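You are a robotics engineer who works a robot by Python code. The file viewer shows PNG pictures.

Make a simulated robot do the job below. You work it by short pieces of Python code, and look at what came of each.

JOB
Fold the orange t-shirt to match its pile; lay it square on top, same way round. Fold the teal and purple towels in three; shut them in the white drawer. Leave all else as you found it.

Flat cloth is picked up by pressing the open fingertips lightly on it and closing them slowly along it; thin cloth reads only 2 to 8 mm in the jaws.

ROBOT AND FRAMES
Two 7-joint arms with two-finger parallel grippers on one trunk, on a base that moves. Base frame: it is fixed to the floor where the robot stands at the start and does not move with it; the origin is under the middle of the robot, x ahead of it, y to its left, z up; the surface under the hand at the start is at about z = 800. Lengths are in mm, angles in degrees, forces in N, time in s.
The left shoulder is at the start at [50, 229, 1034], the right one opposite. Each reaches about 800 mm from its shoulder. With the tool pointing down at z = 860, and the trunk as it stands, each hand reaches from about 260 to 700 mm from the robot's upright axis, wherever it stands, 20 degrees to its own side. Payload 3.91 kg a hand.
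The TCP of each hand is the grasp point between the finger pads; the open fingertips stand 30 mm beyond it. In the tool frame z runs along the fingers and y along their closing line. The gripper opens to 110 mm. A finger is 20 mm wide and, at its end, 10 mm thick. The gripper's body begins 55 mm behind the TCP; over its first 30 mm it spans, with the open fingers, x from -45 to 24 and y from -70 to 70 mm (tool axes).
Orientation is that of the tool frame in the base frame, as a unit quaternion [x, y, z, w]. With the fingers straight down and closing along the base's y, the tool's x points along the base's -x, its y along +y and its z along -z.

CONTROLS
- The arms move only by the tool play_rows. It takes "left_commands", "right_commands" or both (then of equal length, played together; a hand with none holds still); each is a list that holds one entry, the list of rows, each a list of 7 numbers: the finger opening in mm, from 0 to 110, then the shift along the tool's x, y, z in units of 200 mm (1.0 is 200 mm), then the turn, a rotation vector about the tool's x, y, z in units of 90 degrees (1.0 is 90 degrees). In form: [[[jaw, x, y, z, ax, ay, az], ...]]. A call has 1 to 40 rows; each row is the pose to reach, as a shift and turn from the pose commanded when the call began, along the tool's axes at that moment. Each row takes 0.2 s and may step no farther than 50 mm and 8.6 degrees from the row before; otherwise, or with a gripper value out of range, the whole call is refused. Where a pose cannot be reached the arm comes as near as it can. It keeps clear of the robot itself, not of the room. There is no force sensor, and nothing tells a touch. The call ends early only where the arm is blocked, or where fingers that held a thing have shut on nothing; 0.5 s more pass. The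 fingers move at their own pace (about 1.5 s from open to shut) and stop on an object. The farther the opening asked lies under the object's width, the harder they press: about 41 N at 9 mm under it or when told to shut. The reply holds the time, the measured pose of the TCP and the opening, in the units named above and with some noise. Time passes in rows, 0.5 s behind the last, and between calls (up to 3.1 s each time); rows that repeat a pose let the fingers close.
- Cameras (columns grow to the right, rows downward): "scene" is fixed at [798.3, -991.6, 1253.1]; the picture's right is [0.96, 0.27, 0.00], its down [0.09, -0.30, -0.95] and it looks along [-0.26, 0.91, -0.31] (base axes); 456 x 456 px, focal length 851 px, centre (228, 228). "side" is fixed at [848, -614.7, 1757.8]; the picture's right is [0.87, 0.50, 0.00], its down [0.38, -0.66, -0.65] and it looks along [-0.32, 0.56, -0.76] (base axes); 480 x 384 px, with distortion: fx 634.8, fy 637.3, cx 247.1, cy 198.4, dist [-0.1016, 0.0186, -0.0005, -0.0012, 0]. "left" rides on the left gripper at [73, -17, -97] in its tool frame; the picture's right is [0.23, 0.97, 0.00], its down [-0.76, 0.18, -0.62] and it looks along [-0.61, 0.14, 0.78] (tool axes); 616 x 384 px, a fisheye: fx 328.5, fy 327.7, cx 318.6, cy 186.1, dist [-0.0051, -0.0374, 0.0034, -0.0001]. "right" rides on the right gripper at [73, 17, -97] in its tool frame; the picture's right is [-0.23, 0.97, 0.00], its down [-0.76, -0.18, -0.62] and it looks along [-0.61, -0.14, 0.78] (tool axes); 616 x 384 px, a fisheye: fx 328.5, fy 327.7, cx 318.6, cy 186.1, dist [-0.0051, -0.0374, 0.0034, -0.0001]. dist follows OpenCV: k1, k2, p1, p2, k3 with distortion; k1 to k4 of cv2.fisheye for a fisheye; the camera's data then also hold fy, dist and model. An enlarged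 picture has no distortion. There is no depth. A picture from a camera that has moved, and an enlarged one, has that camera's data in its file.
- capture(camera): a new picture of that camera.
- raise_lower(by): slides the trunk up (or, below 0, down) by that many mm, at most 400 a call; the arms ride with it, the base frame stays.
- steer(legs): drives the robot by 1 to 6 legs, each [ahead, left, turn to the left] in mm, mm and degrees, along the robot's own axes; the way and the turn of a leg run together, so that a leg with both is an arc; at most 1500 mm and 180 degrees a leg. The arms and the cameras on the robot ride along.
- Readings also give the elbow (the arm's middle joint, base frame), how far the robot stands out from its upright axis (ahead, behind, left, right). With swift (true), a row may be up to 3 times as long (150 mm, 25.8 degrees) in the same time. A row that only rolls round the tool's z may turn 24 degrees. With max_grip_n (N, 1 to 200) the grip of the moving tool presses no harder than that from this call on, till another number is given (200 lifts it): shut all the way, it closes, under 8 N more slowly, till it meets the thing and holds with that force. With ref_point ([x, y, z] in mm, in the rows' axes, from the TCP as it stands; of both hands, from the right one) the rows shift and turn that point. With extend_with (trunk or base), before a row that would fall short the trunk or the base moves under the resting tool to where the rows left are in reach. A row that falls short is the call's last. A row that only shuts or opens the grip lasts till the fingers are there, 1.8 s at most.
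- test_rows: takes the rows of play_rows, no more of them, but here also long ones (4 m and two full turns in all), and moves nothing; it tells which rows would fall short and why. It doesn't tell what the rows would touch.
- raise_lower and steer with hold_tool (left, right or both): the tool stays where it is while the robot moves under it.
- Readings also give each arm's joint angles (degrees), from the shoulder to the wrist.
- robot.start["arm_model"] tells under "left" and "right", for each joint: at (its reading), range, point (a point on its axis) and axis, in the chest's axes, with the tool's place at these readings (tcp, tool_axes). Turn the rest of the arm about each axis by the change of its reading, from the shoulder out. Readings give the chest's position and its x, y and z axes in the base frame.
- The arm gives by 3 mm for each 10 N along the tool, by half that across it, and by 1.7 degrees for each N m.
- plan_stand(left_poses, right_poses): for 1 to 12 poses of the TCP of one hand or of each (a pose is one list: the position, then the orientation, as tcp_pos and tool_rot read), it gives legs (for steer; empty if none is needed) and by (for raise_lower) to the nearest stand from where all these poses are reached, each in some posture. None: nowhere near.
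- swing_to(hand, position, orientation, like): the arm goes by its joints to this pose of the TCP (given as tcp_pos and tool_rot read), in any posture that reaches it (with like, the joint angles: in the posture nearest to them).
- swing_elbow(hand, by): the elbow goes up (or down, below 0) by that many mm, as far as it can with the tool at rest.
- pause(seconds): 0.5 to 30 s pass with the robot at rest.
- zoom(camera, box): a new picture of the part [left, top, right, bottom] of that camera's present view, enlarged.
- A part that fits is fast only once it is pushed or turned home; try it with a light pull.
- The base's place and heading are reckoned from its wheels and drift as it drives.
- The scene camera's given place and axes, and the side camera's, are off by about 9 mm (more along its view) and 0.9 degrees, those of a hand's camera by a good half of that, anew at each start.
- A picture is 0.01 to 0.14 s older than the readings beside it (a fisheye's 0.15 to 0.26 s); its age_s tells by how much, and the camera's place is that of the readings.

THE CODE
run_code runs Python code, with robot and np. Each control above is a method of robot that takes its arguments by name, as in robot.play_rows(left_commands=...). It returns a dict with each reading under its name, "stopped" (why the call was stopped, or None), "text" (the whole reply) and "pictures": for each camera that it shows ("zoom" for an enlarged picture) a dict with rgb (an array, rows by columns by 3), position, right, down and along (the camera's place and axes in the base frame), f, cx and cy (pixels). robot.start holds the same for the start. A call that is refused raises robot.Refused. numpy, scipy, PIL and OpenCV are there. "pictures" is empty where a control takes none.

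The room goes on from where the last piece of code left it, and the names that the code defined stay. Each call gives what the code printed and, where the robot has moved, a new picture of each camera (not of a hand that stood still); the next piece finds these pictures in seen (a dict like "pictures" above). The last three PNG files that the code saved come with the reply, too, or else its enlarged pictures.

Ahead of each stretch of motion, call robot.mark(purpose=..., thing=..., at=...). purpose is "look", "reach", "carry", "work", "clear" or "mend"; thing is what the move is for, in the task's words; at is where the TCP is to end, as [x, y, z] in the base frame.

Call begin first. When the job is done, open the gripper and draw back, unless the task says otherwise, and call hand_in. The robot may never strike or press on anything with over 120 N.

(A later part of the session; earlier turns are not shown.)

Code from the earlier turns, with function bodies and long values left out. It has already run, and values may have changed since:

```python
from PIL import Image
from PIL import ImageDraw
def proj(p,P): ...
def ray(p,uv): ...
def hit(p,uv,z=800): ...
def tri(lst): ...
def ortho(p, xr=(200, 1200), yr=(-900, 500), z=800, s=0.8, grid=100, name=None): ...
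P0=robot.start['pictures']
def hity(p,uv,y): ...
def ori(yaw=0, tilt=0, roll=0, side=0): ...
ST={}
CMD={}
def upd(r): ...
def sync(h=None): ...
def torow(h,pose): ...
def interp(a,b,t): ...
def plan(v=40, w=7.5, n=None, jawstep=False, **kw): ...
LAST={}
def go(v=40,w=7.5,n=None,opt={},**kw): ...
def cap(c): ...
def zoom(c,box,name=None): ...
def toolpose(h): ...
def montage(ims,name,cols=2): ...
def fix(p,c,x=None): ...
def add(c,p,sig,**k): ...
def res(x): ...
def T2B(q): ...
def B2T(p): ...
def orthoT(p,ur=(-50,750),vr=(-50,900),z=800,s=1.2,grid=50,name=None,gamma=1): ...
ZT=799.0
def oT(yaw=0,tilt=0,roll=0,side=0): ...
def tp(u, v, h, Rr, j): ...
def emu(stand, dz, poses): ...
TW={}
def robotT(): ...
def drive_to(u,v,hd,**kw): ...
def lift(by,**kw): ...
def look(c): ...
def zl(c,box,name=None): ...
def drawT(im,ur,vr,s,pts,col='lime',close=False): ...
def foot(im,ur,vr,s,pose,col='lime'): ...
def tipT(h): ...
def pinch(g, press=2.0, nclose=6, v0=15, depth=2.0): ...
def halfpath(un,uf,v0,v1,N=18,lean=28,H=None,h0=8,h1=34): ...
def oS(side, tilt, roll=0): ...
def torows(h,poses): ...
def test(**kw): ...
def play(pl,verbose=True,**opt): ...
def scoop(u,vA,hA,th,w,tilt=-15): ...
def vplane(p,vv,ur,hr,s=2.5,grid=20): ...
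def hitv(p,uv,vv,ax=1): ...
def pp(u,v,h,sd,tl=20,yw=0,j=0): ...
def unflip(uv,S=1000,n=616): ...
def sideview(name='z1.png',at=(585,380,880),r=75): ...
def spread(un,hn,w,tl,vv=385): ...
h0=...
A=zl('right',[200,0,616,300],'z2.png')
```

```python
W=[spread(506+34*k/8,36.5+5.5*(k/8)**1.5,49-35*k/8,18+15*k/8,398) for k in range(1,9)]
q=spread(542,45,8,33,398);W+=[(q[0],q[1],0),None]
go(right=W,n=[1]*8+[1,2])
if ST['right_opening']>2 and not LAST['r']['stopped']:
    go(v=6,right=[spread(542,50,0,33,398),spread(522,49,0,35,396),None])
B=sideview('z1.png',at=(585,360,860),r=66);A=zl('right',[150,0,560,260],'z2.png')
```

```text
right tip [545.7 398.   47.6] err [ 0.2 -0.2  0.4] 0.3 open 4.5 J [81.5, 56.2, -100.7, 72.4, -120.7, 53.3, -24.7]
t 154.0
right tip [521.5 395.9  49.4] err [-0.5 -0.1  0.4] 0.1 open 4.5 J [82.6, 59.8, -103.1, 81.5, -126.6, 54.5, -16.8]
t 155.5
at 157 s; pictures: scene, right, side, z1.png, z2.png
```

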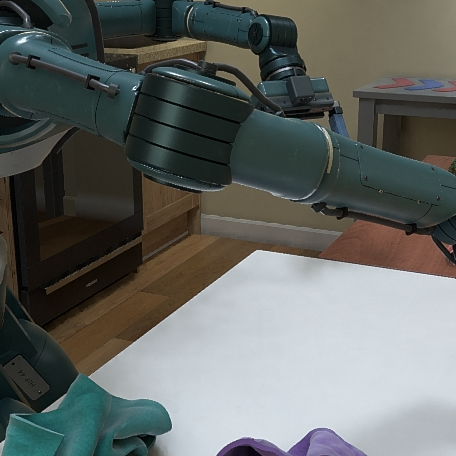

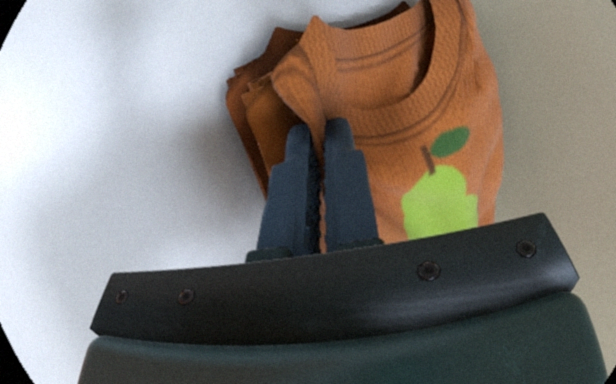

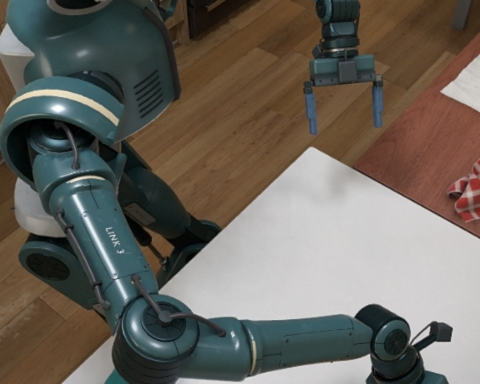

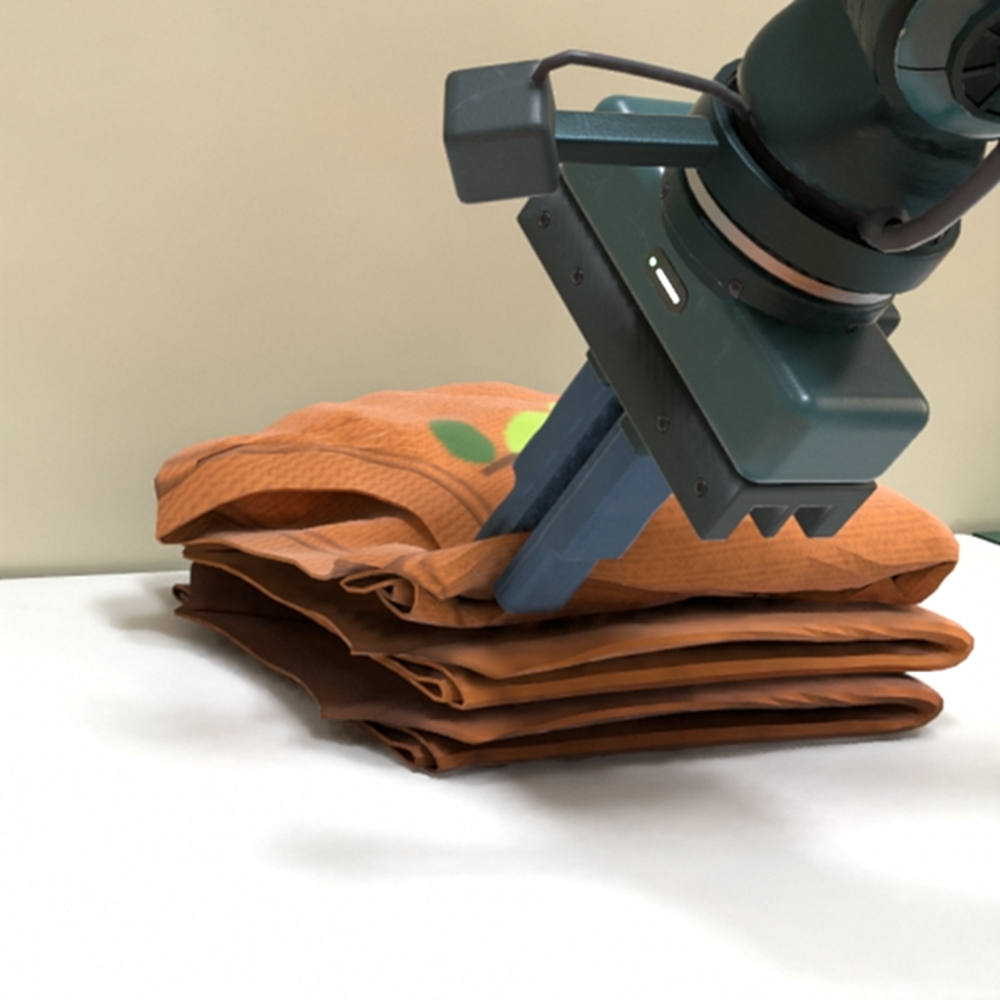

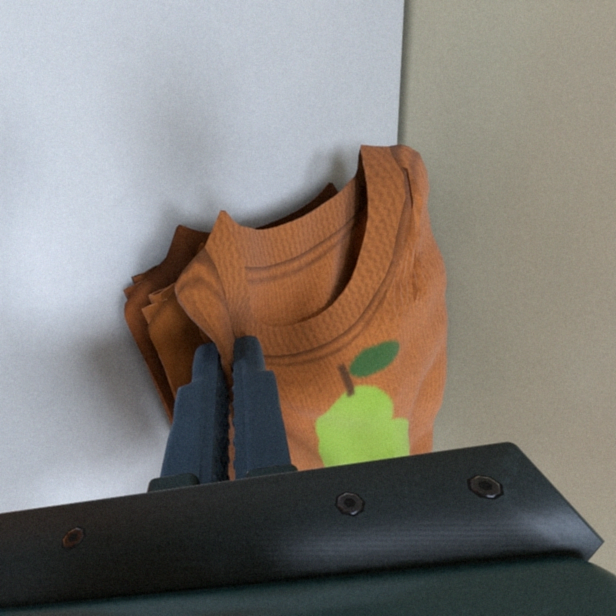

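```python
robot.mark(purpose='clear',thing='folded orange t-shirt on its pile',at=list(tp(530,420,150,oT(tilt=22,roll=-90),50)[0]))
go(v=[6,10,20,20],right=[spread(518,45,24,35,396),spread(498,62,30,35,396),tp(540,425,150,oT(tilt=20,roll=-90),90),None],n=[3,None,None,2])
B=sideview('z1.png',at=(585,350,860),r=66);A=zl('right',[220,20,500,300],'z2.png');orthoT(A,(470,720),(180,480),z=ZT+52,s=3,grid=20,name='o.png')
```

```text
right tip [539.7 425.5 150.7] err [-0.1  0.6  0.7] 0.1 open 89.9 J [92.7, 49.6, -95.3, 61.2, -101.5, 74.2, -42.5]
t 159.7
at 160 s; pictures: scene, right, side, z1.png, z2.png, o.png
```

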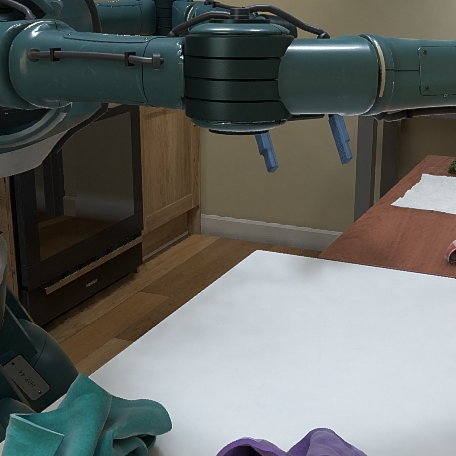

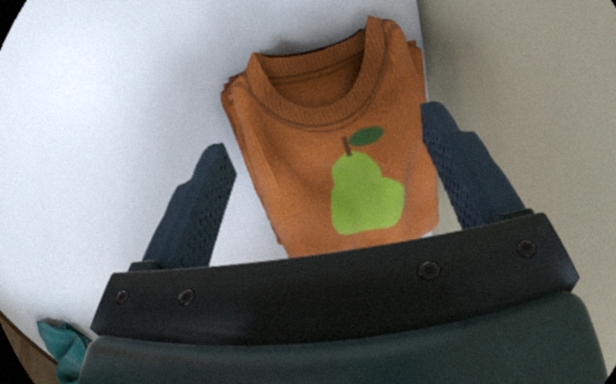

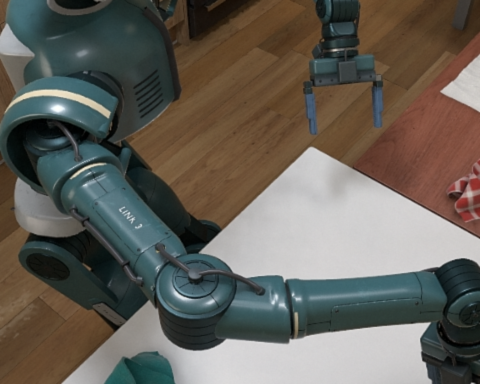

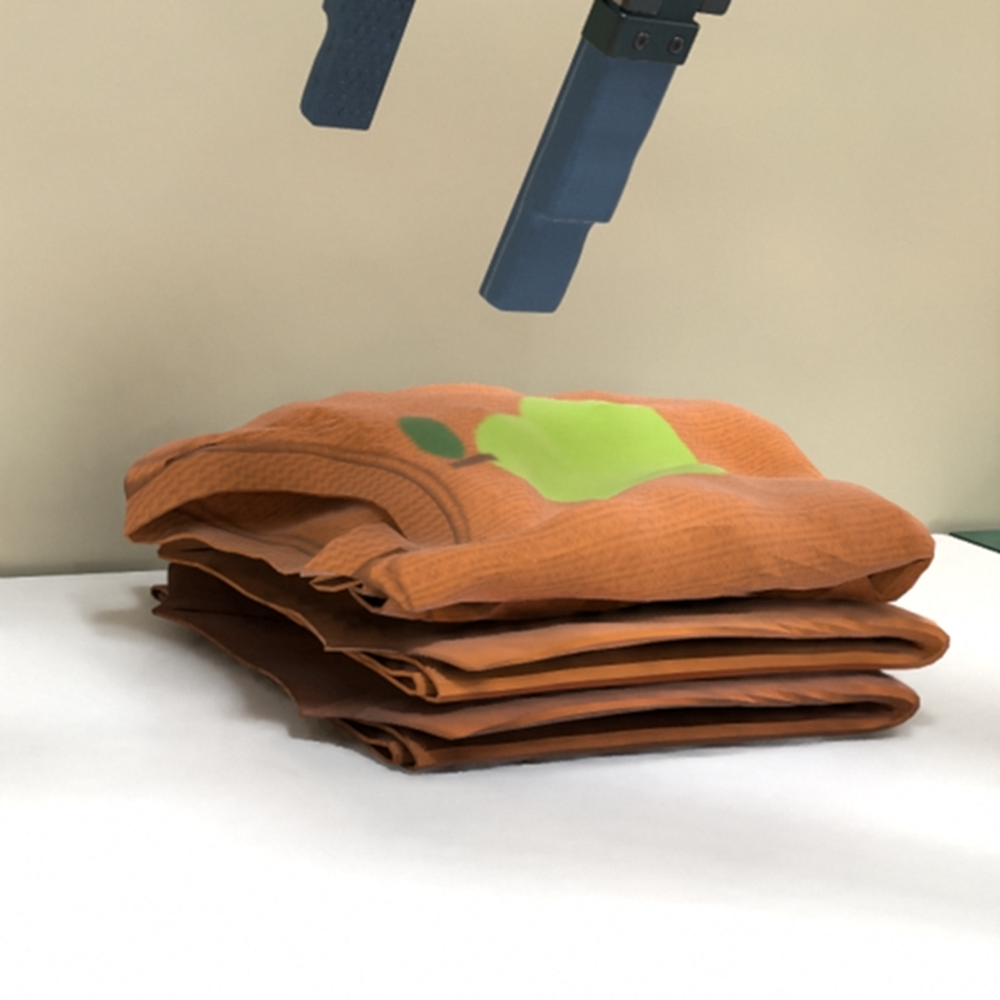

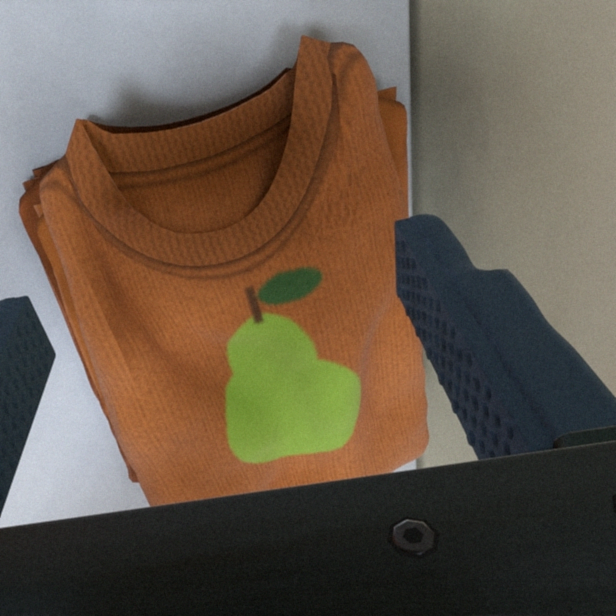

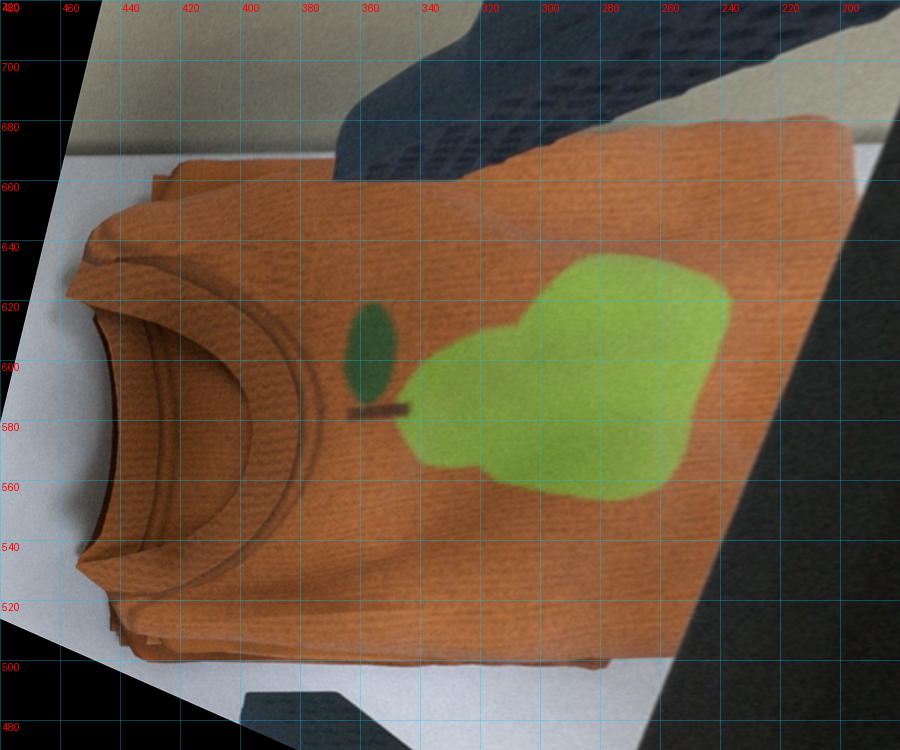

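```python
robot.mark(purpose='work',thing='folded orange t-shirt: press it flat',at=list(pp(624,350,62,0,28,j=56)[0]))
W=[pp(610,360,108,0,27,j=56),pp(622,350,84,0,28,j=56),pp(625,350,66,0,28,j=56)]
pl=plan(v=[25,12,6],w=8.3,right=W);t_=test(**pl);print(t_)
if t_.startswith('every'):
    play(pl);h0=66
    for it in range(4):
        e=tipT('right')[2]-h0;print(h0,e)
        if e>1.5:break
        h0-=4;go(v=4,right=[pp(625,350,h0,0,28,j=56)])
    B=sideview('z1.png',at=(585,350,860),r=66)
```

```text
every row is in reach
right tip [624.8 351.   66.5] err [-0.2  1.1  0.4] 0.4 open 56.0 J [79.7, 44.0, -91.0, 33.4, -100.6, 53.7, 28.6]
t 163.7
66 0.5
right tip [625.  349.6  62.3] err [-0.2 -0.3  0.2] 0.4 open 56.0 J [79.2, 43.8, -90.9, 32.7, -100.4, 53.3, 28.2]
t 164.3
62 0.29999999999999716
right tip [624.7 350.   58.7] err [-0.4  0.1  0.6] 0.4 open 56.0 J [78.8, 43.5, -90.8, 32.4, -100.3, 52.9, 28.1]
t 165.0
58 0.7000000000000028
right tip [624.6 350.6  55.1] err [-0.4  0.7  1. ] 0.4 open 56.0 J [78.4, 43.2, -90.8, 31.9, -100.2, 52.5, 28.0]
t 165.6
54 1.1000000000000014
right tip [624.7 350.6  51.9] err [-0.3  0.7  1.8] 0.4 open 56.0 J [78.0, 42.9, -90.7, 31.3, -100.1, 52.1, 27.8]
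t 166.2
at 167 s; pictures: scene, right, side, z1.png
```

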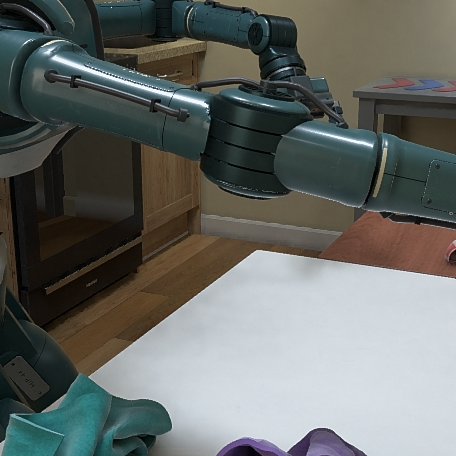

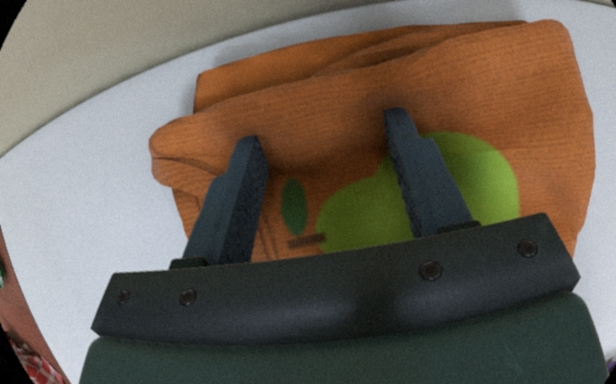

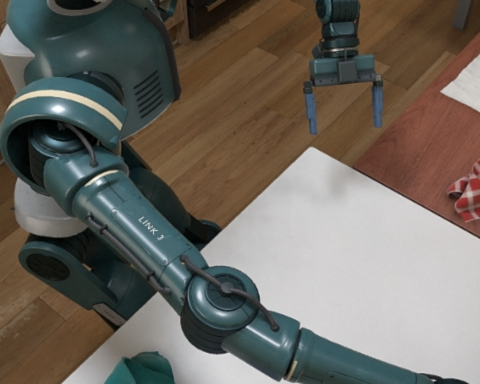

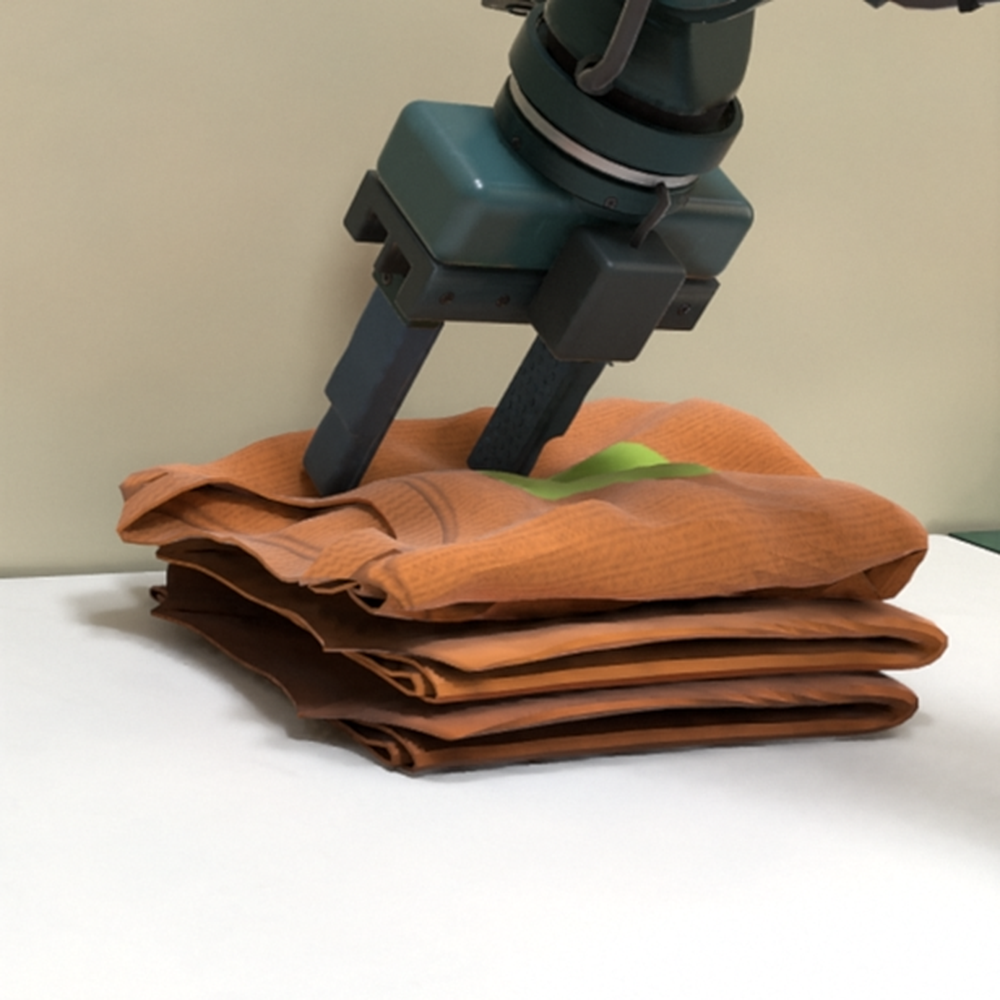

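```python
W=[pp(630,350,55,0,30,j=56),pp(652,350,58,0,34,j=56),pp(648,350,90,0,34,j=60),pp(535,335,175,0,22,j=90),None]
pl=plan(v=[6,6,12,30,20],right=W,n=[None]*4+[2]);t_=test(**pl);print(t_)
if t_.startswith('every'):
    play(pl);B=sideview('z1.png',at=(585,350,860),r=66);A=zl('right',[170,0,480,200],'z2.png');orthoT(A,(470,720),(180,480),z=ZT+52,s=3,grid=20,name='o.png')
```

```text
every row is in reach
right tip [534.3 335.6 175.5] err [-0.7  0.8  0.5] 0.4 open 90.3 J [93.5, 64.2, -91.2, 71.9, -104.2, 75.8, 43.2]
t 170.2
at 170 s; pictures: scene, right, side, z1.png, z2.png, o.png
```

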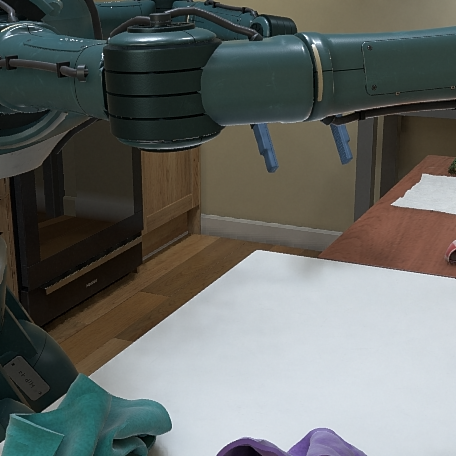

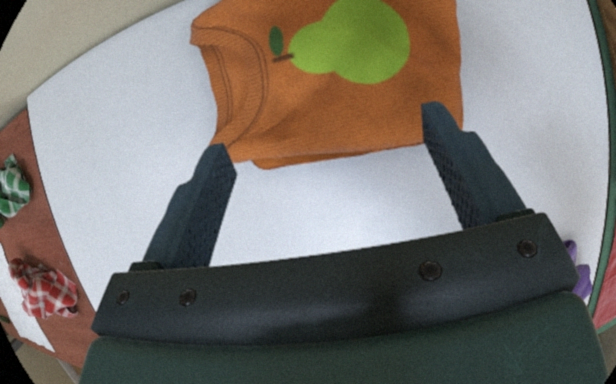

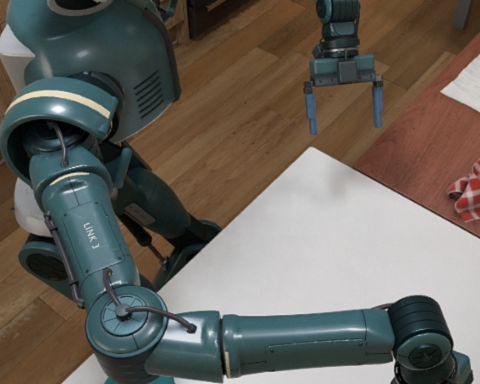

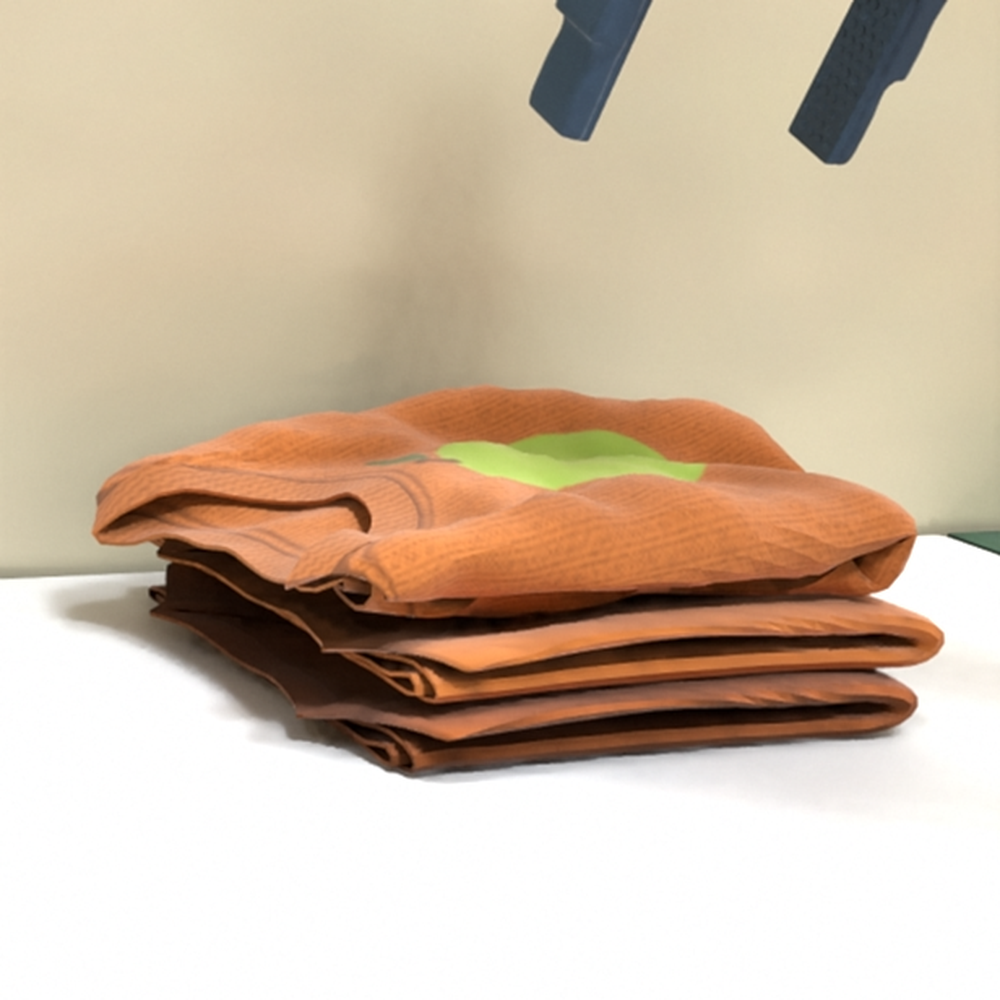

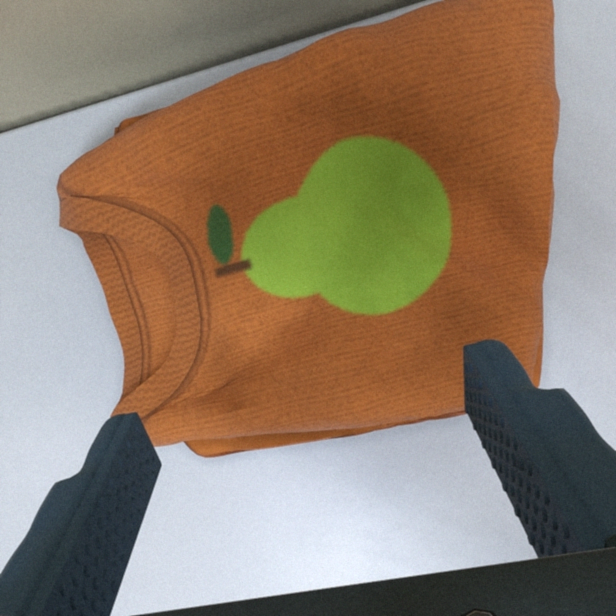

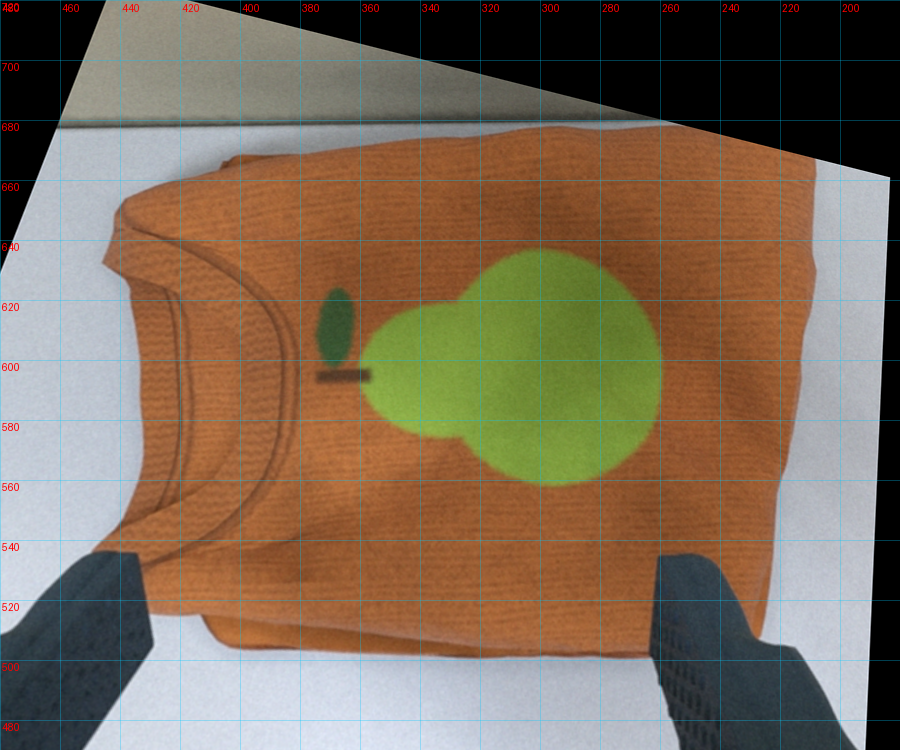

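```python
S2=(-265,350,0)
def pre_emu(stand,pose): return emu(stand,0,[pose])[0]
Rg=tp(120,120,170,oT(roll=-40,tilt=-5),110);Lg=tp(170,400,150,oT(roll=-75,side=-12),110)
robot.mark(purpose='reach',thing='teal towel',at=list(Rg[0]))
r1=pre_emu(S2,Rg);l1=pre_emu(S2,Lg);print(B2T(r1[0]).round(),B2T(l1[0]).round())
mid=interp(CMD['right'],r1,0.5);print(B2T(mid[0]).round(),np.degrees((CMD['right'][1].inv()*r1[1]).as_rotvec()).round())
pl=plan(v=45,w=8.3,right=[r1],left=[l1]);t_=test(**pl);print(len(pl['left']),t_)
if t_.startswith('every'):
    play(pl);drive_to(*S2);print(tipT('right'),tipT('left'))
```

```text
[221. 479. 999.] [101. 743. 978.]
[ 372.  407. 1000.] [  39.   -6. -170.]
22 every row is in reach
right tip [217.9 477.4 170.7] err [-0.4  0.1  0.7] 0.1 open 108.1 J [96.4, 57.0, -91.5, 115.8, -80.9, 94.5, -80.8]
left tip [104.9 738.  150.5] err [ 0.2 -0.   0.5] 0.3 open 109.9 J [98.5, 30.6, -99.0, 102.7, 100.5, -72.5, -4.9]
t 175.0
drive None [-267.1  348.1   -0.5] t 177.1
[119.1 115.4 170.9] [171.  394.2 150.2]
at 177 s; pictures: scene, right, left, side
```

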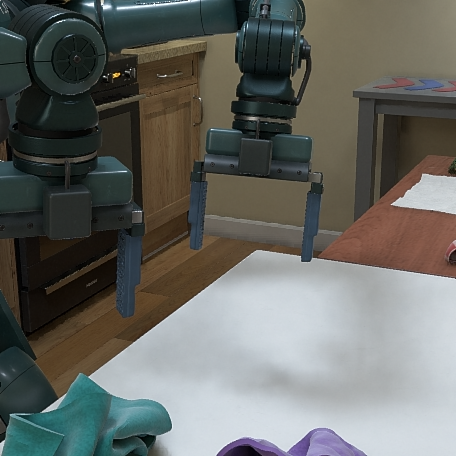

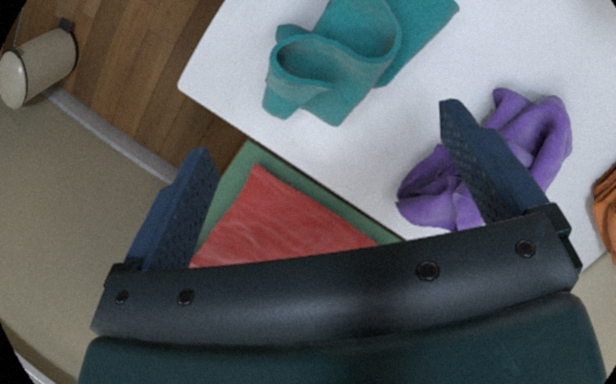

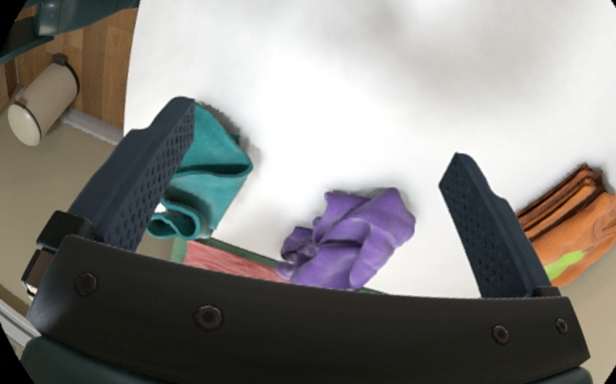

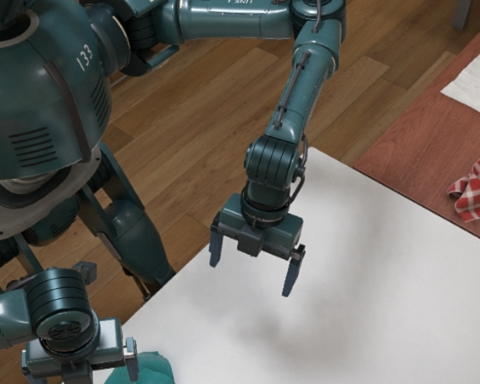

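```python
upd(robot.pause(seconds=0.5))
TA=zl('right',[240,0,480,110]);TB=zl('left',[130,85,280,250]);TC=zl('scene',[0,340,180,456]);TD=zl('right',[150,40,230,120])
def big(p,name,S=1000,g=0.8): 
    a=p['rgb'];Image.fromarray((255*(a/255.)**g).astype(np.uint8)).resize((S,int(S*a.shape[0]/a.shape[1])),Image.LANCZOS).save(name)
big(TA,'z1.png')
montage([Image.fromarray(q['rgb']) for q in(TB,TC,TD,TW['teal1'])],'z2.png')
orthoT(TA,(-20,300),(-30,300),z=ZT+3,s=3,grid=20,name='o.png',gamma=0.8)
```

```text
at 178 s; pictures: scene, side, z1.png, z2.png, o.png
```

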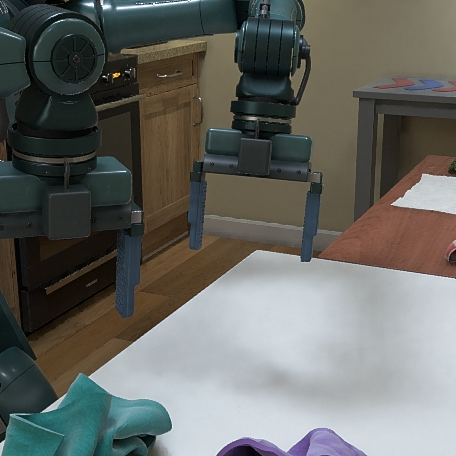

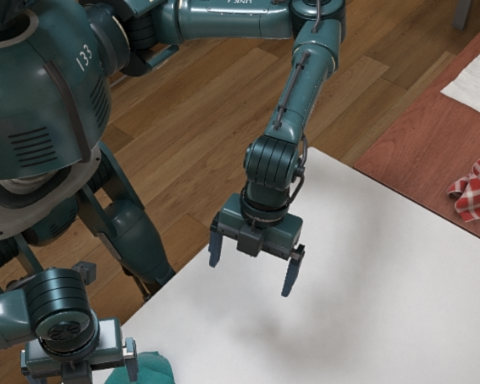

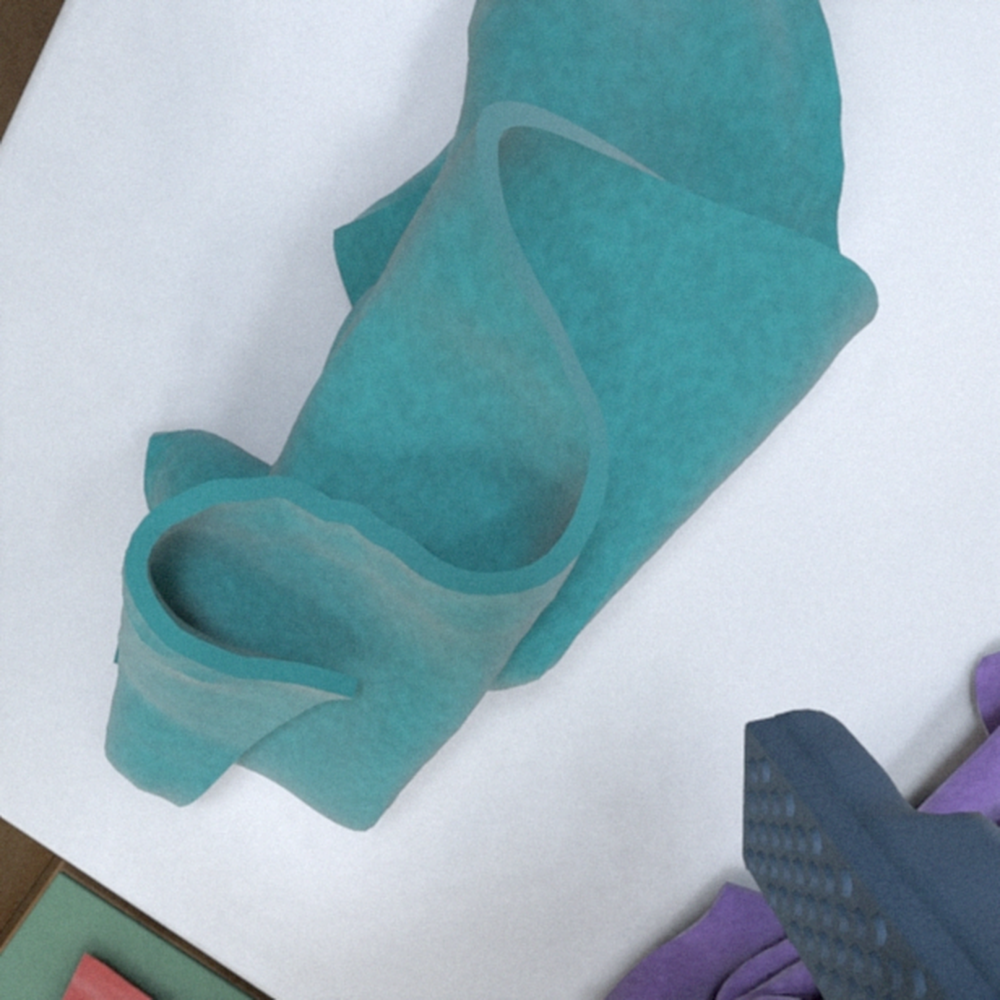

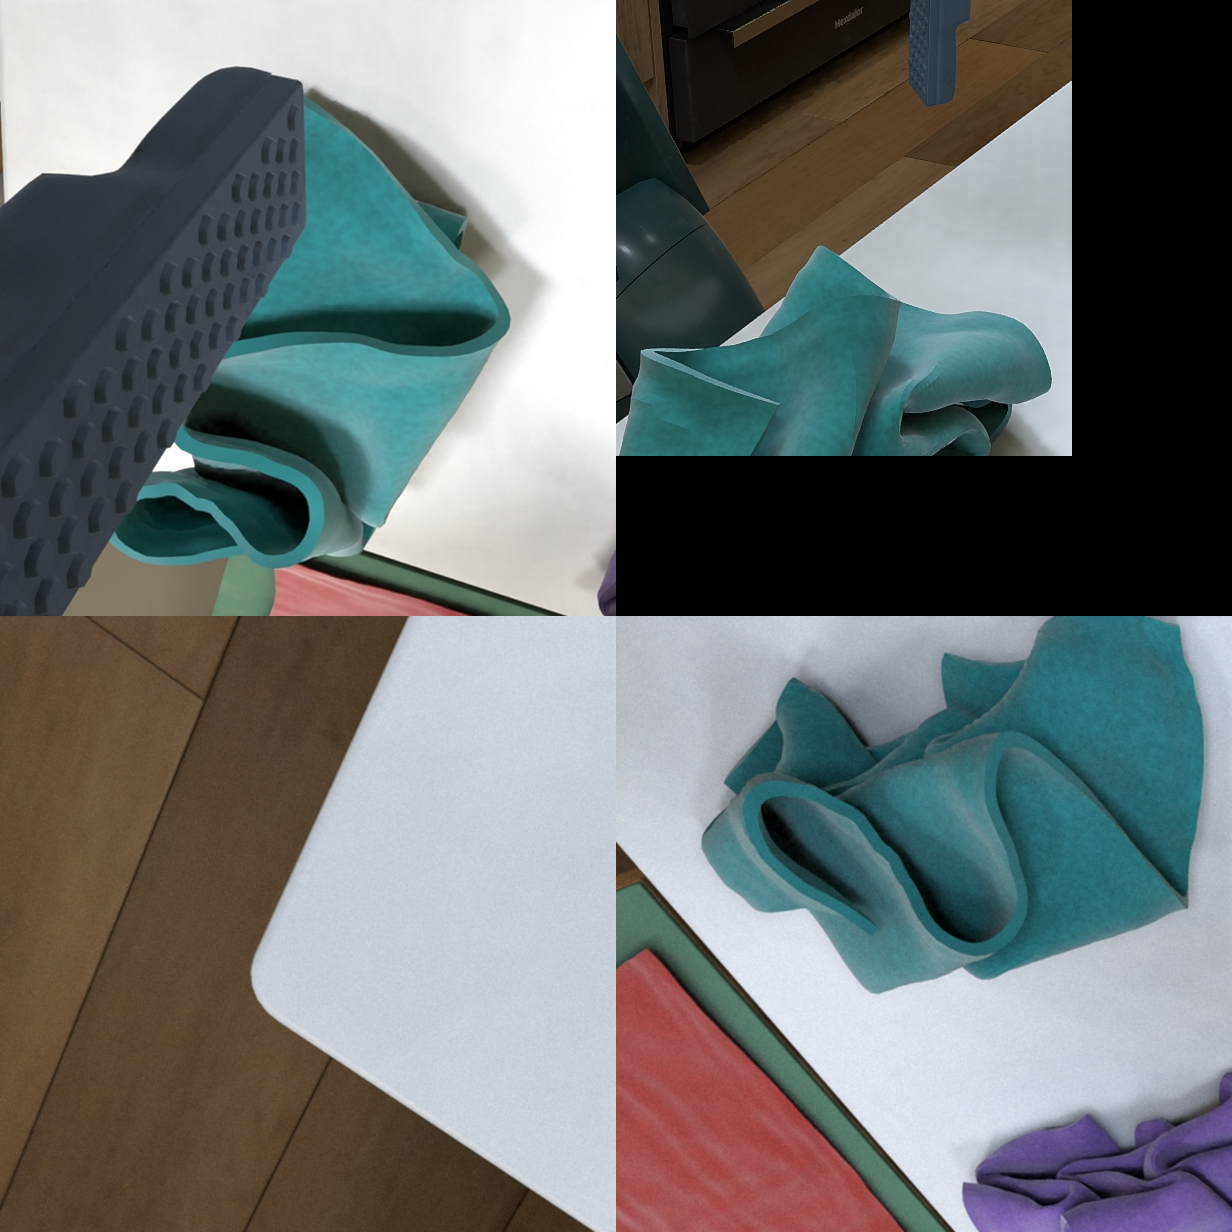

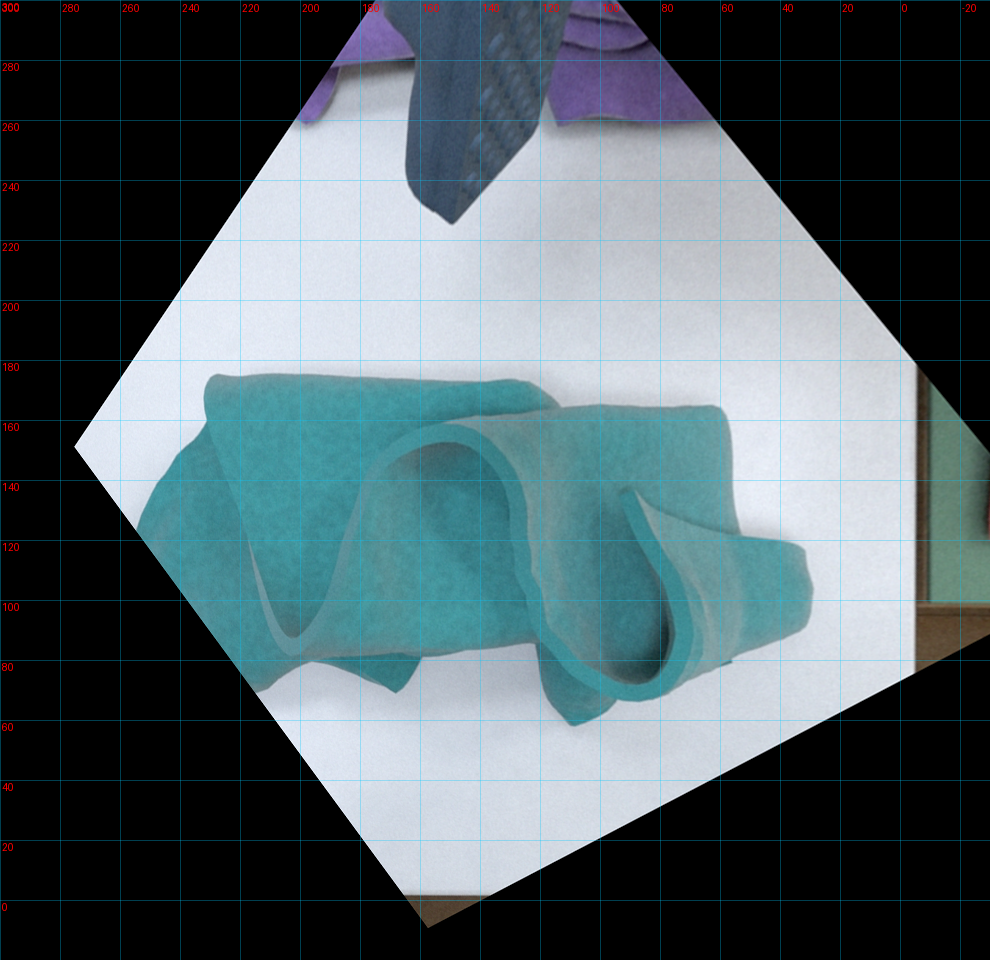

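```python
s6=0.616
T1=TW['teal1'];R0f=fix(P0['right'],'right')
TE=zl('right',[330,0,420,20]) if False else zl('right',[250,0,560,30]);big(TE,'z1.png')
TS=zl('side',[95,335,185,384]);big(TS,'z2.png',S=960)
def T3(l):
    X,e=tri(l);return (B2T(X)-[0,0,ZT]).round(),e
def sA(u,v):return (TA,(u*s6,v*s6))
E=[T3([sA(358,690),(TC,(163,403)),(T1,(258,315))]),
   T3([sA(135,575),(TC,(25,350)),(T1,(135,188))]),
   T3([sA(530,583),(TB,(300,555)),(T1,(360,335))]),
   T3([sA(505,110),(TC,(204,247)),(T1,(392,120))]),
   T3([sA(878,300),(TB,(508,322)),(T1,(572,290))])]
for e in E:print(e)
print('c2 along top edge',T3([sA(220,658),(TC,(75,372)),(T1,(180,265))]))
print('corner1',T3([(T1,(562,10)),(R0f,(263.5,145.5))]))
print('corner under',T3([(TB,(466,213)),(R0f,(260,160))]), B2T(hit(TB,(466,213),ZT+5)).round())
```

```text
(array([124., 112.,  73.]), [1.7, 0.8, 1.6])
(array([ 74., 106.,  84.]), [2.1, 0.9, 2.2])
(array([133., 153.,  92.]), [2.6, 2.3, 2.9])
(array([ 83., 200.,  80.]), [2.6, 1.4, 2.3])
(array([164., 225.,  33.]), [1.0, 1.8, 0.8])
c2 along top edge (array([ 97., 103.,  83.]), [1.5, 0.4, 1.7])
corner1 (array([ 86., 257.,   5.]), [1.2, 1.2])
corner under (array([129., 237.,  -9.]), [14.3, 14.3]) [138. 236. 804.]
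at 178 s; pictures: z1.png, z2.png
```

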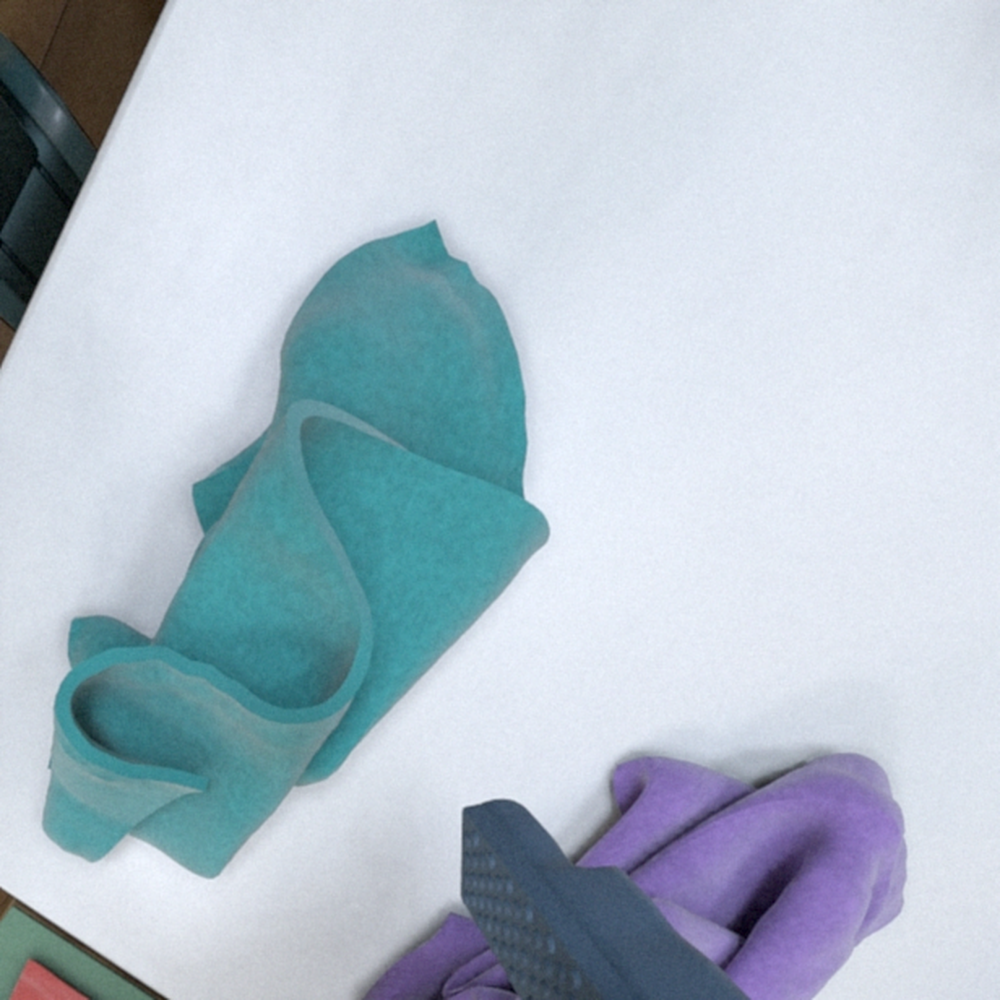

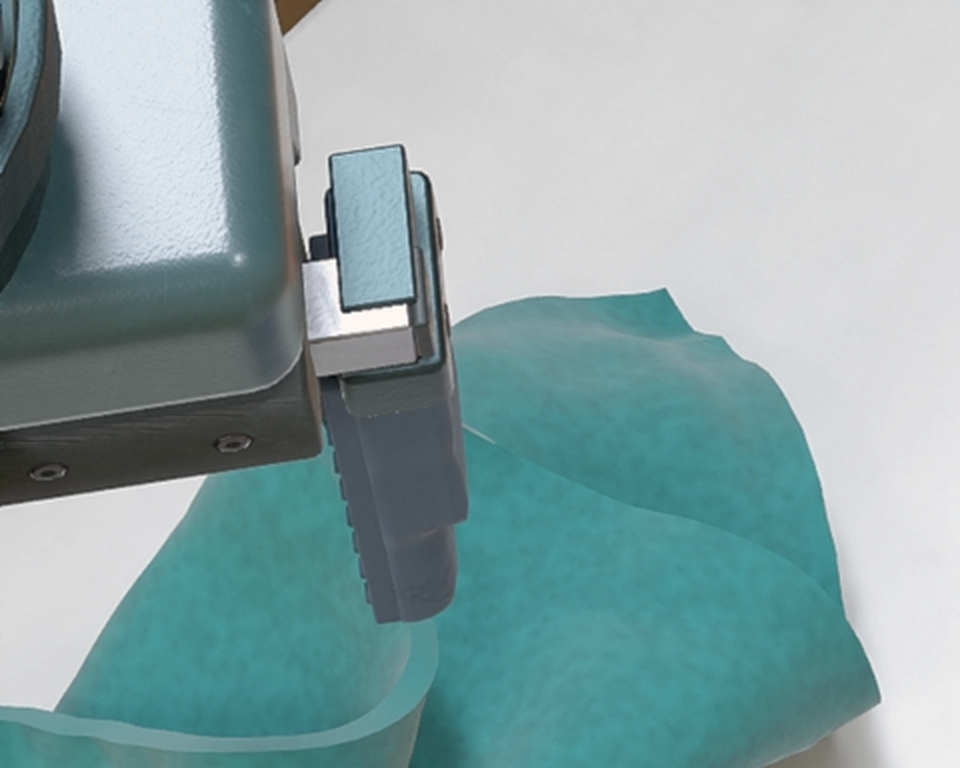

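```python
def sE(u,v):return (TE,(u*s6,v*s6))
def sS(u,v):return (TS,(u/2,v/2))
print('corner1',T3([sE(435,221),sS(666,289),(T1,(562,10))]))
print('kink on edge A',T3([sE(468,263),sS(722,337)]))
print('edge B pt',T3([sA(240,765),(T1,(190,292))]),T3([sA(240,765),(TC,(130,456))]))
print('wall foot',T3([sA(186,806),(T1,(150,296))]),T3([sA(108,752),(T1,(86,226))]))
print('2nd wall foot',T3([sA(365,829),(T1,(258,377))]))
print('2nd wall top',T3([sA(340,520),(T1,(250,222))]))
ims=[]
for z in(5,20): ims.append(orthoT(TE,(40,200),(160,290),z=ZT+z,s=4,grid=20,gamma=0.7))
montage(ims,'o.png')
orthoT(TA,(50,180),(60,180),z=ZT+80,s=6,grid=10,name='o2.png',gamma=0.7)
print(B2T(TA['position']).round())
```

```text
corner1 (array([ 86., 258.,  12.]), [2.6, 2.5, 1.3])
kink on edge A (array([101., 256.,  18.]), [2.2, 2.2])
edge B pt (array([123.,  59.,  14.]), [1.5, 1.5]) (array([122.,  85.,  69.]), [8.0, 8.0])
wall foot (array([119.,  41.,  15.]), [2.7, 2.7]) (array([91., 39., 15.]), [0.4, 0.4])
2nd wall foot (array([158.,  71.,  29.]), [0.8, 0.8])
2nd wall top (array([ 99., 132.,  69.]), [2.8, 2.8])
[  84.  174. 1104.]
at 178 s; pictures: o.png, o2.png
```

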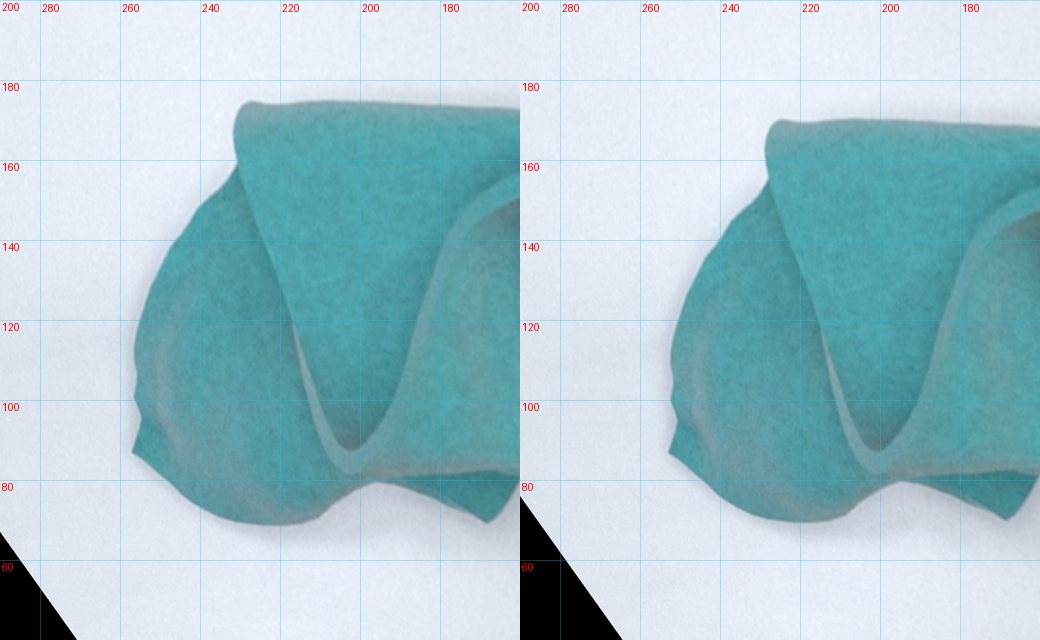

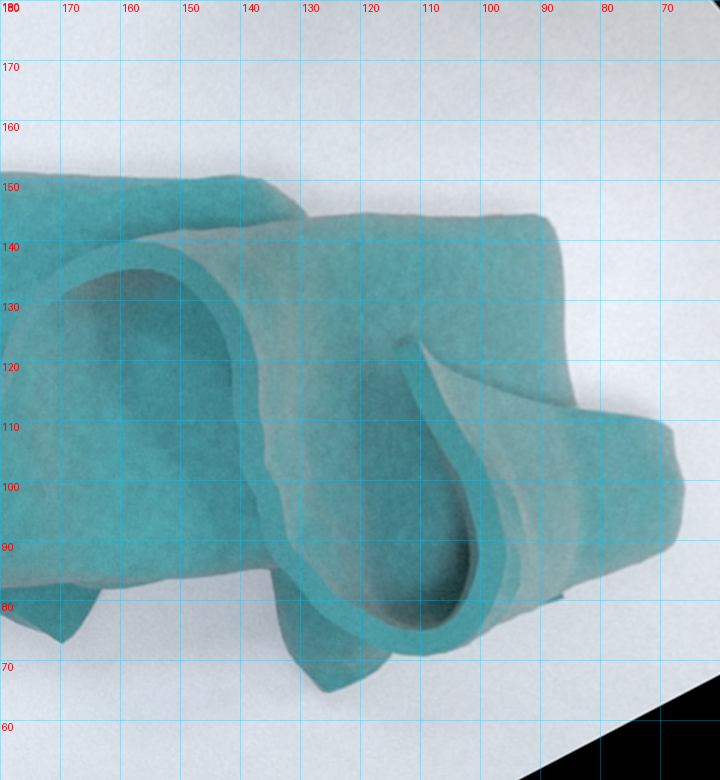

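```python
def along(pose,d,j=None): return (pose[0]+pose[1].apply([0,0,d]),pose[1],pose[2] if j is None else j)
Rc=oT(side=-32,roll=22)
G2=tp(112,95,63,Rc,24)
pl=plan(v=30,right=[along(G2,-55),None],left=[tp(100,360,70,oT(side=-25,roll=10),46),None],n=[None,2]);t_=test(right=pl['right']+[G2],left=pl['left']+[pl['left'][-1]]);print(t_)
def overlay(Z,pose,S=1000,g=0.8,col='red'):
    a=Z['rgb'];k_=S/a.shape[1];im=Image.fromarray((255*(a/255.)**g).astype(np.uint8)).resize((S,int(a.shape[0]*k_)),Image.LANCZOS);d=ImageDraw.Draw(im)
    p,Rr,j=pose
    for sy in(-1,1):
        pts=[p+Rr.apply(q) for q in [(10,sy*j/2,10),(10,sy*j/2,30),(-10,sy*j/2,30),(-10,sy*(j/2+10),30),(10,sy*(j/2+10),30),(10,sy*j/2,30)]]
        d.line([tuple(q) for q in proj(Z,pts)*k_],fill=col,width=2)
    return im
if t_.startswith('every'):
    play(pl);A=zl('right',[220,40,420,240]);overlay(A,G2).save('z1.png')
    B=zl('left',[60,0,340,240]);big(B,'z2.png')
    C=zl('scene',[0,330,150,456]);overlay(C,G2).save('z3.png')
```

```text
every row is in reach
right tip [111.5 123.4 109.3] err [-0.7 -0.6 -0.4] 0.3 open 23.8 J [100.9, 32.8, -114.3, 116.1, -94.6, 101.1, -120.5]
left tip [ 99.8 359.2  70.4] err [-0.3 -0.7  0.4] 0.3 open 46.5 J [89.5, 35.0, -106.8, 117.5, 84.8, -50.2, 92.8]
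t 180.5
at 181 s; pictures: scene, right, left, side, z1.png, z2.png, z3.png
```

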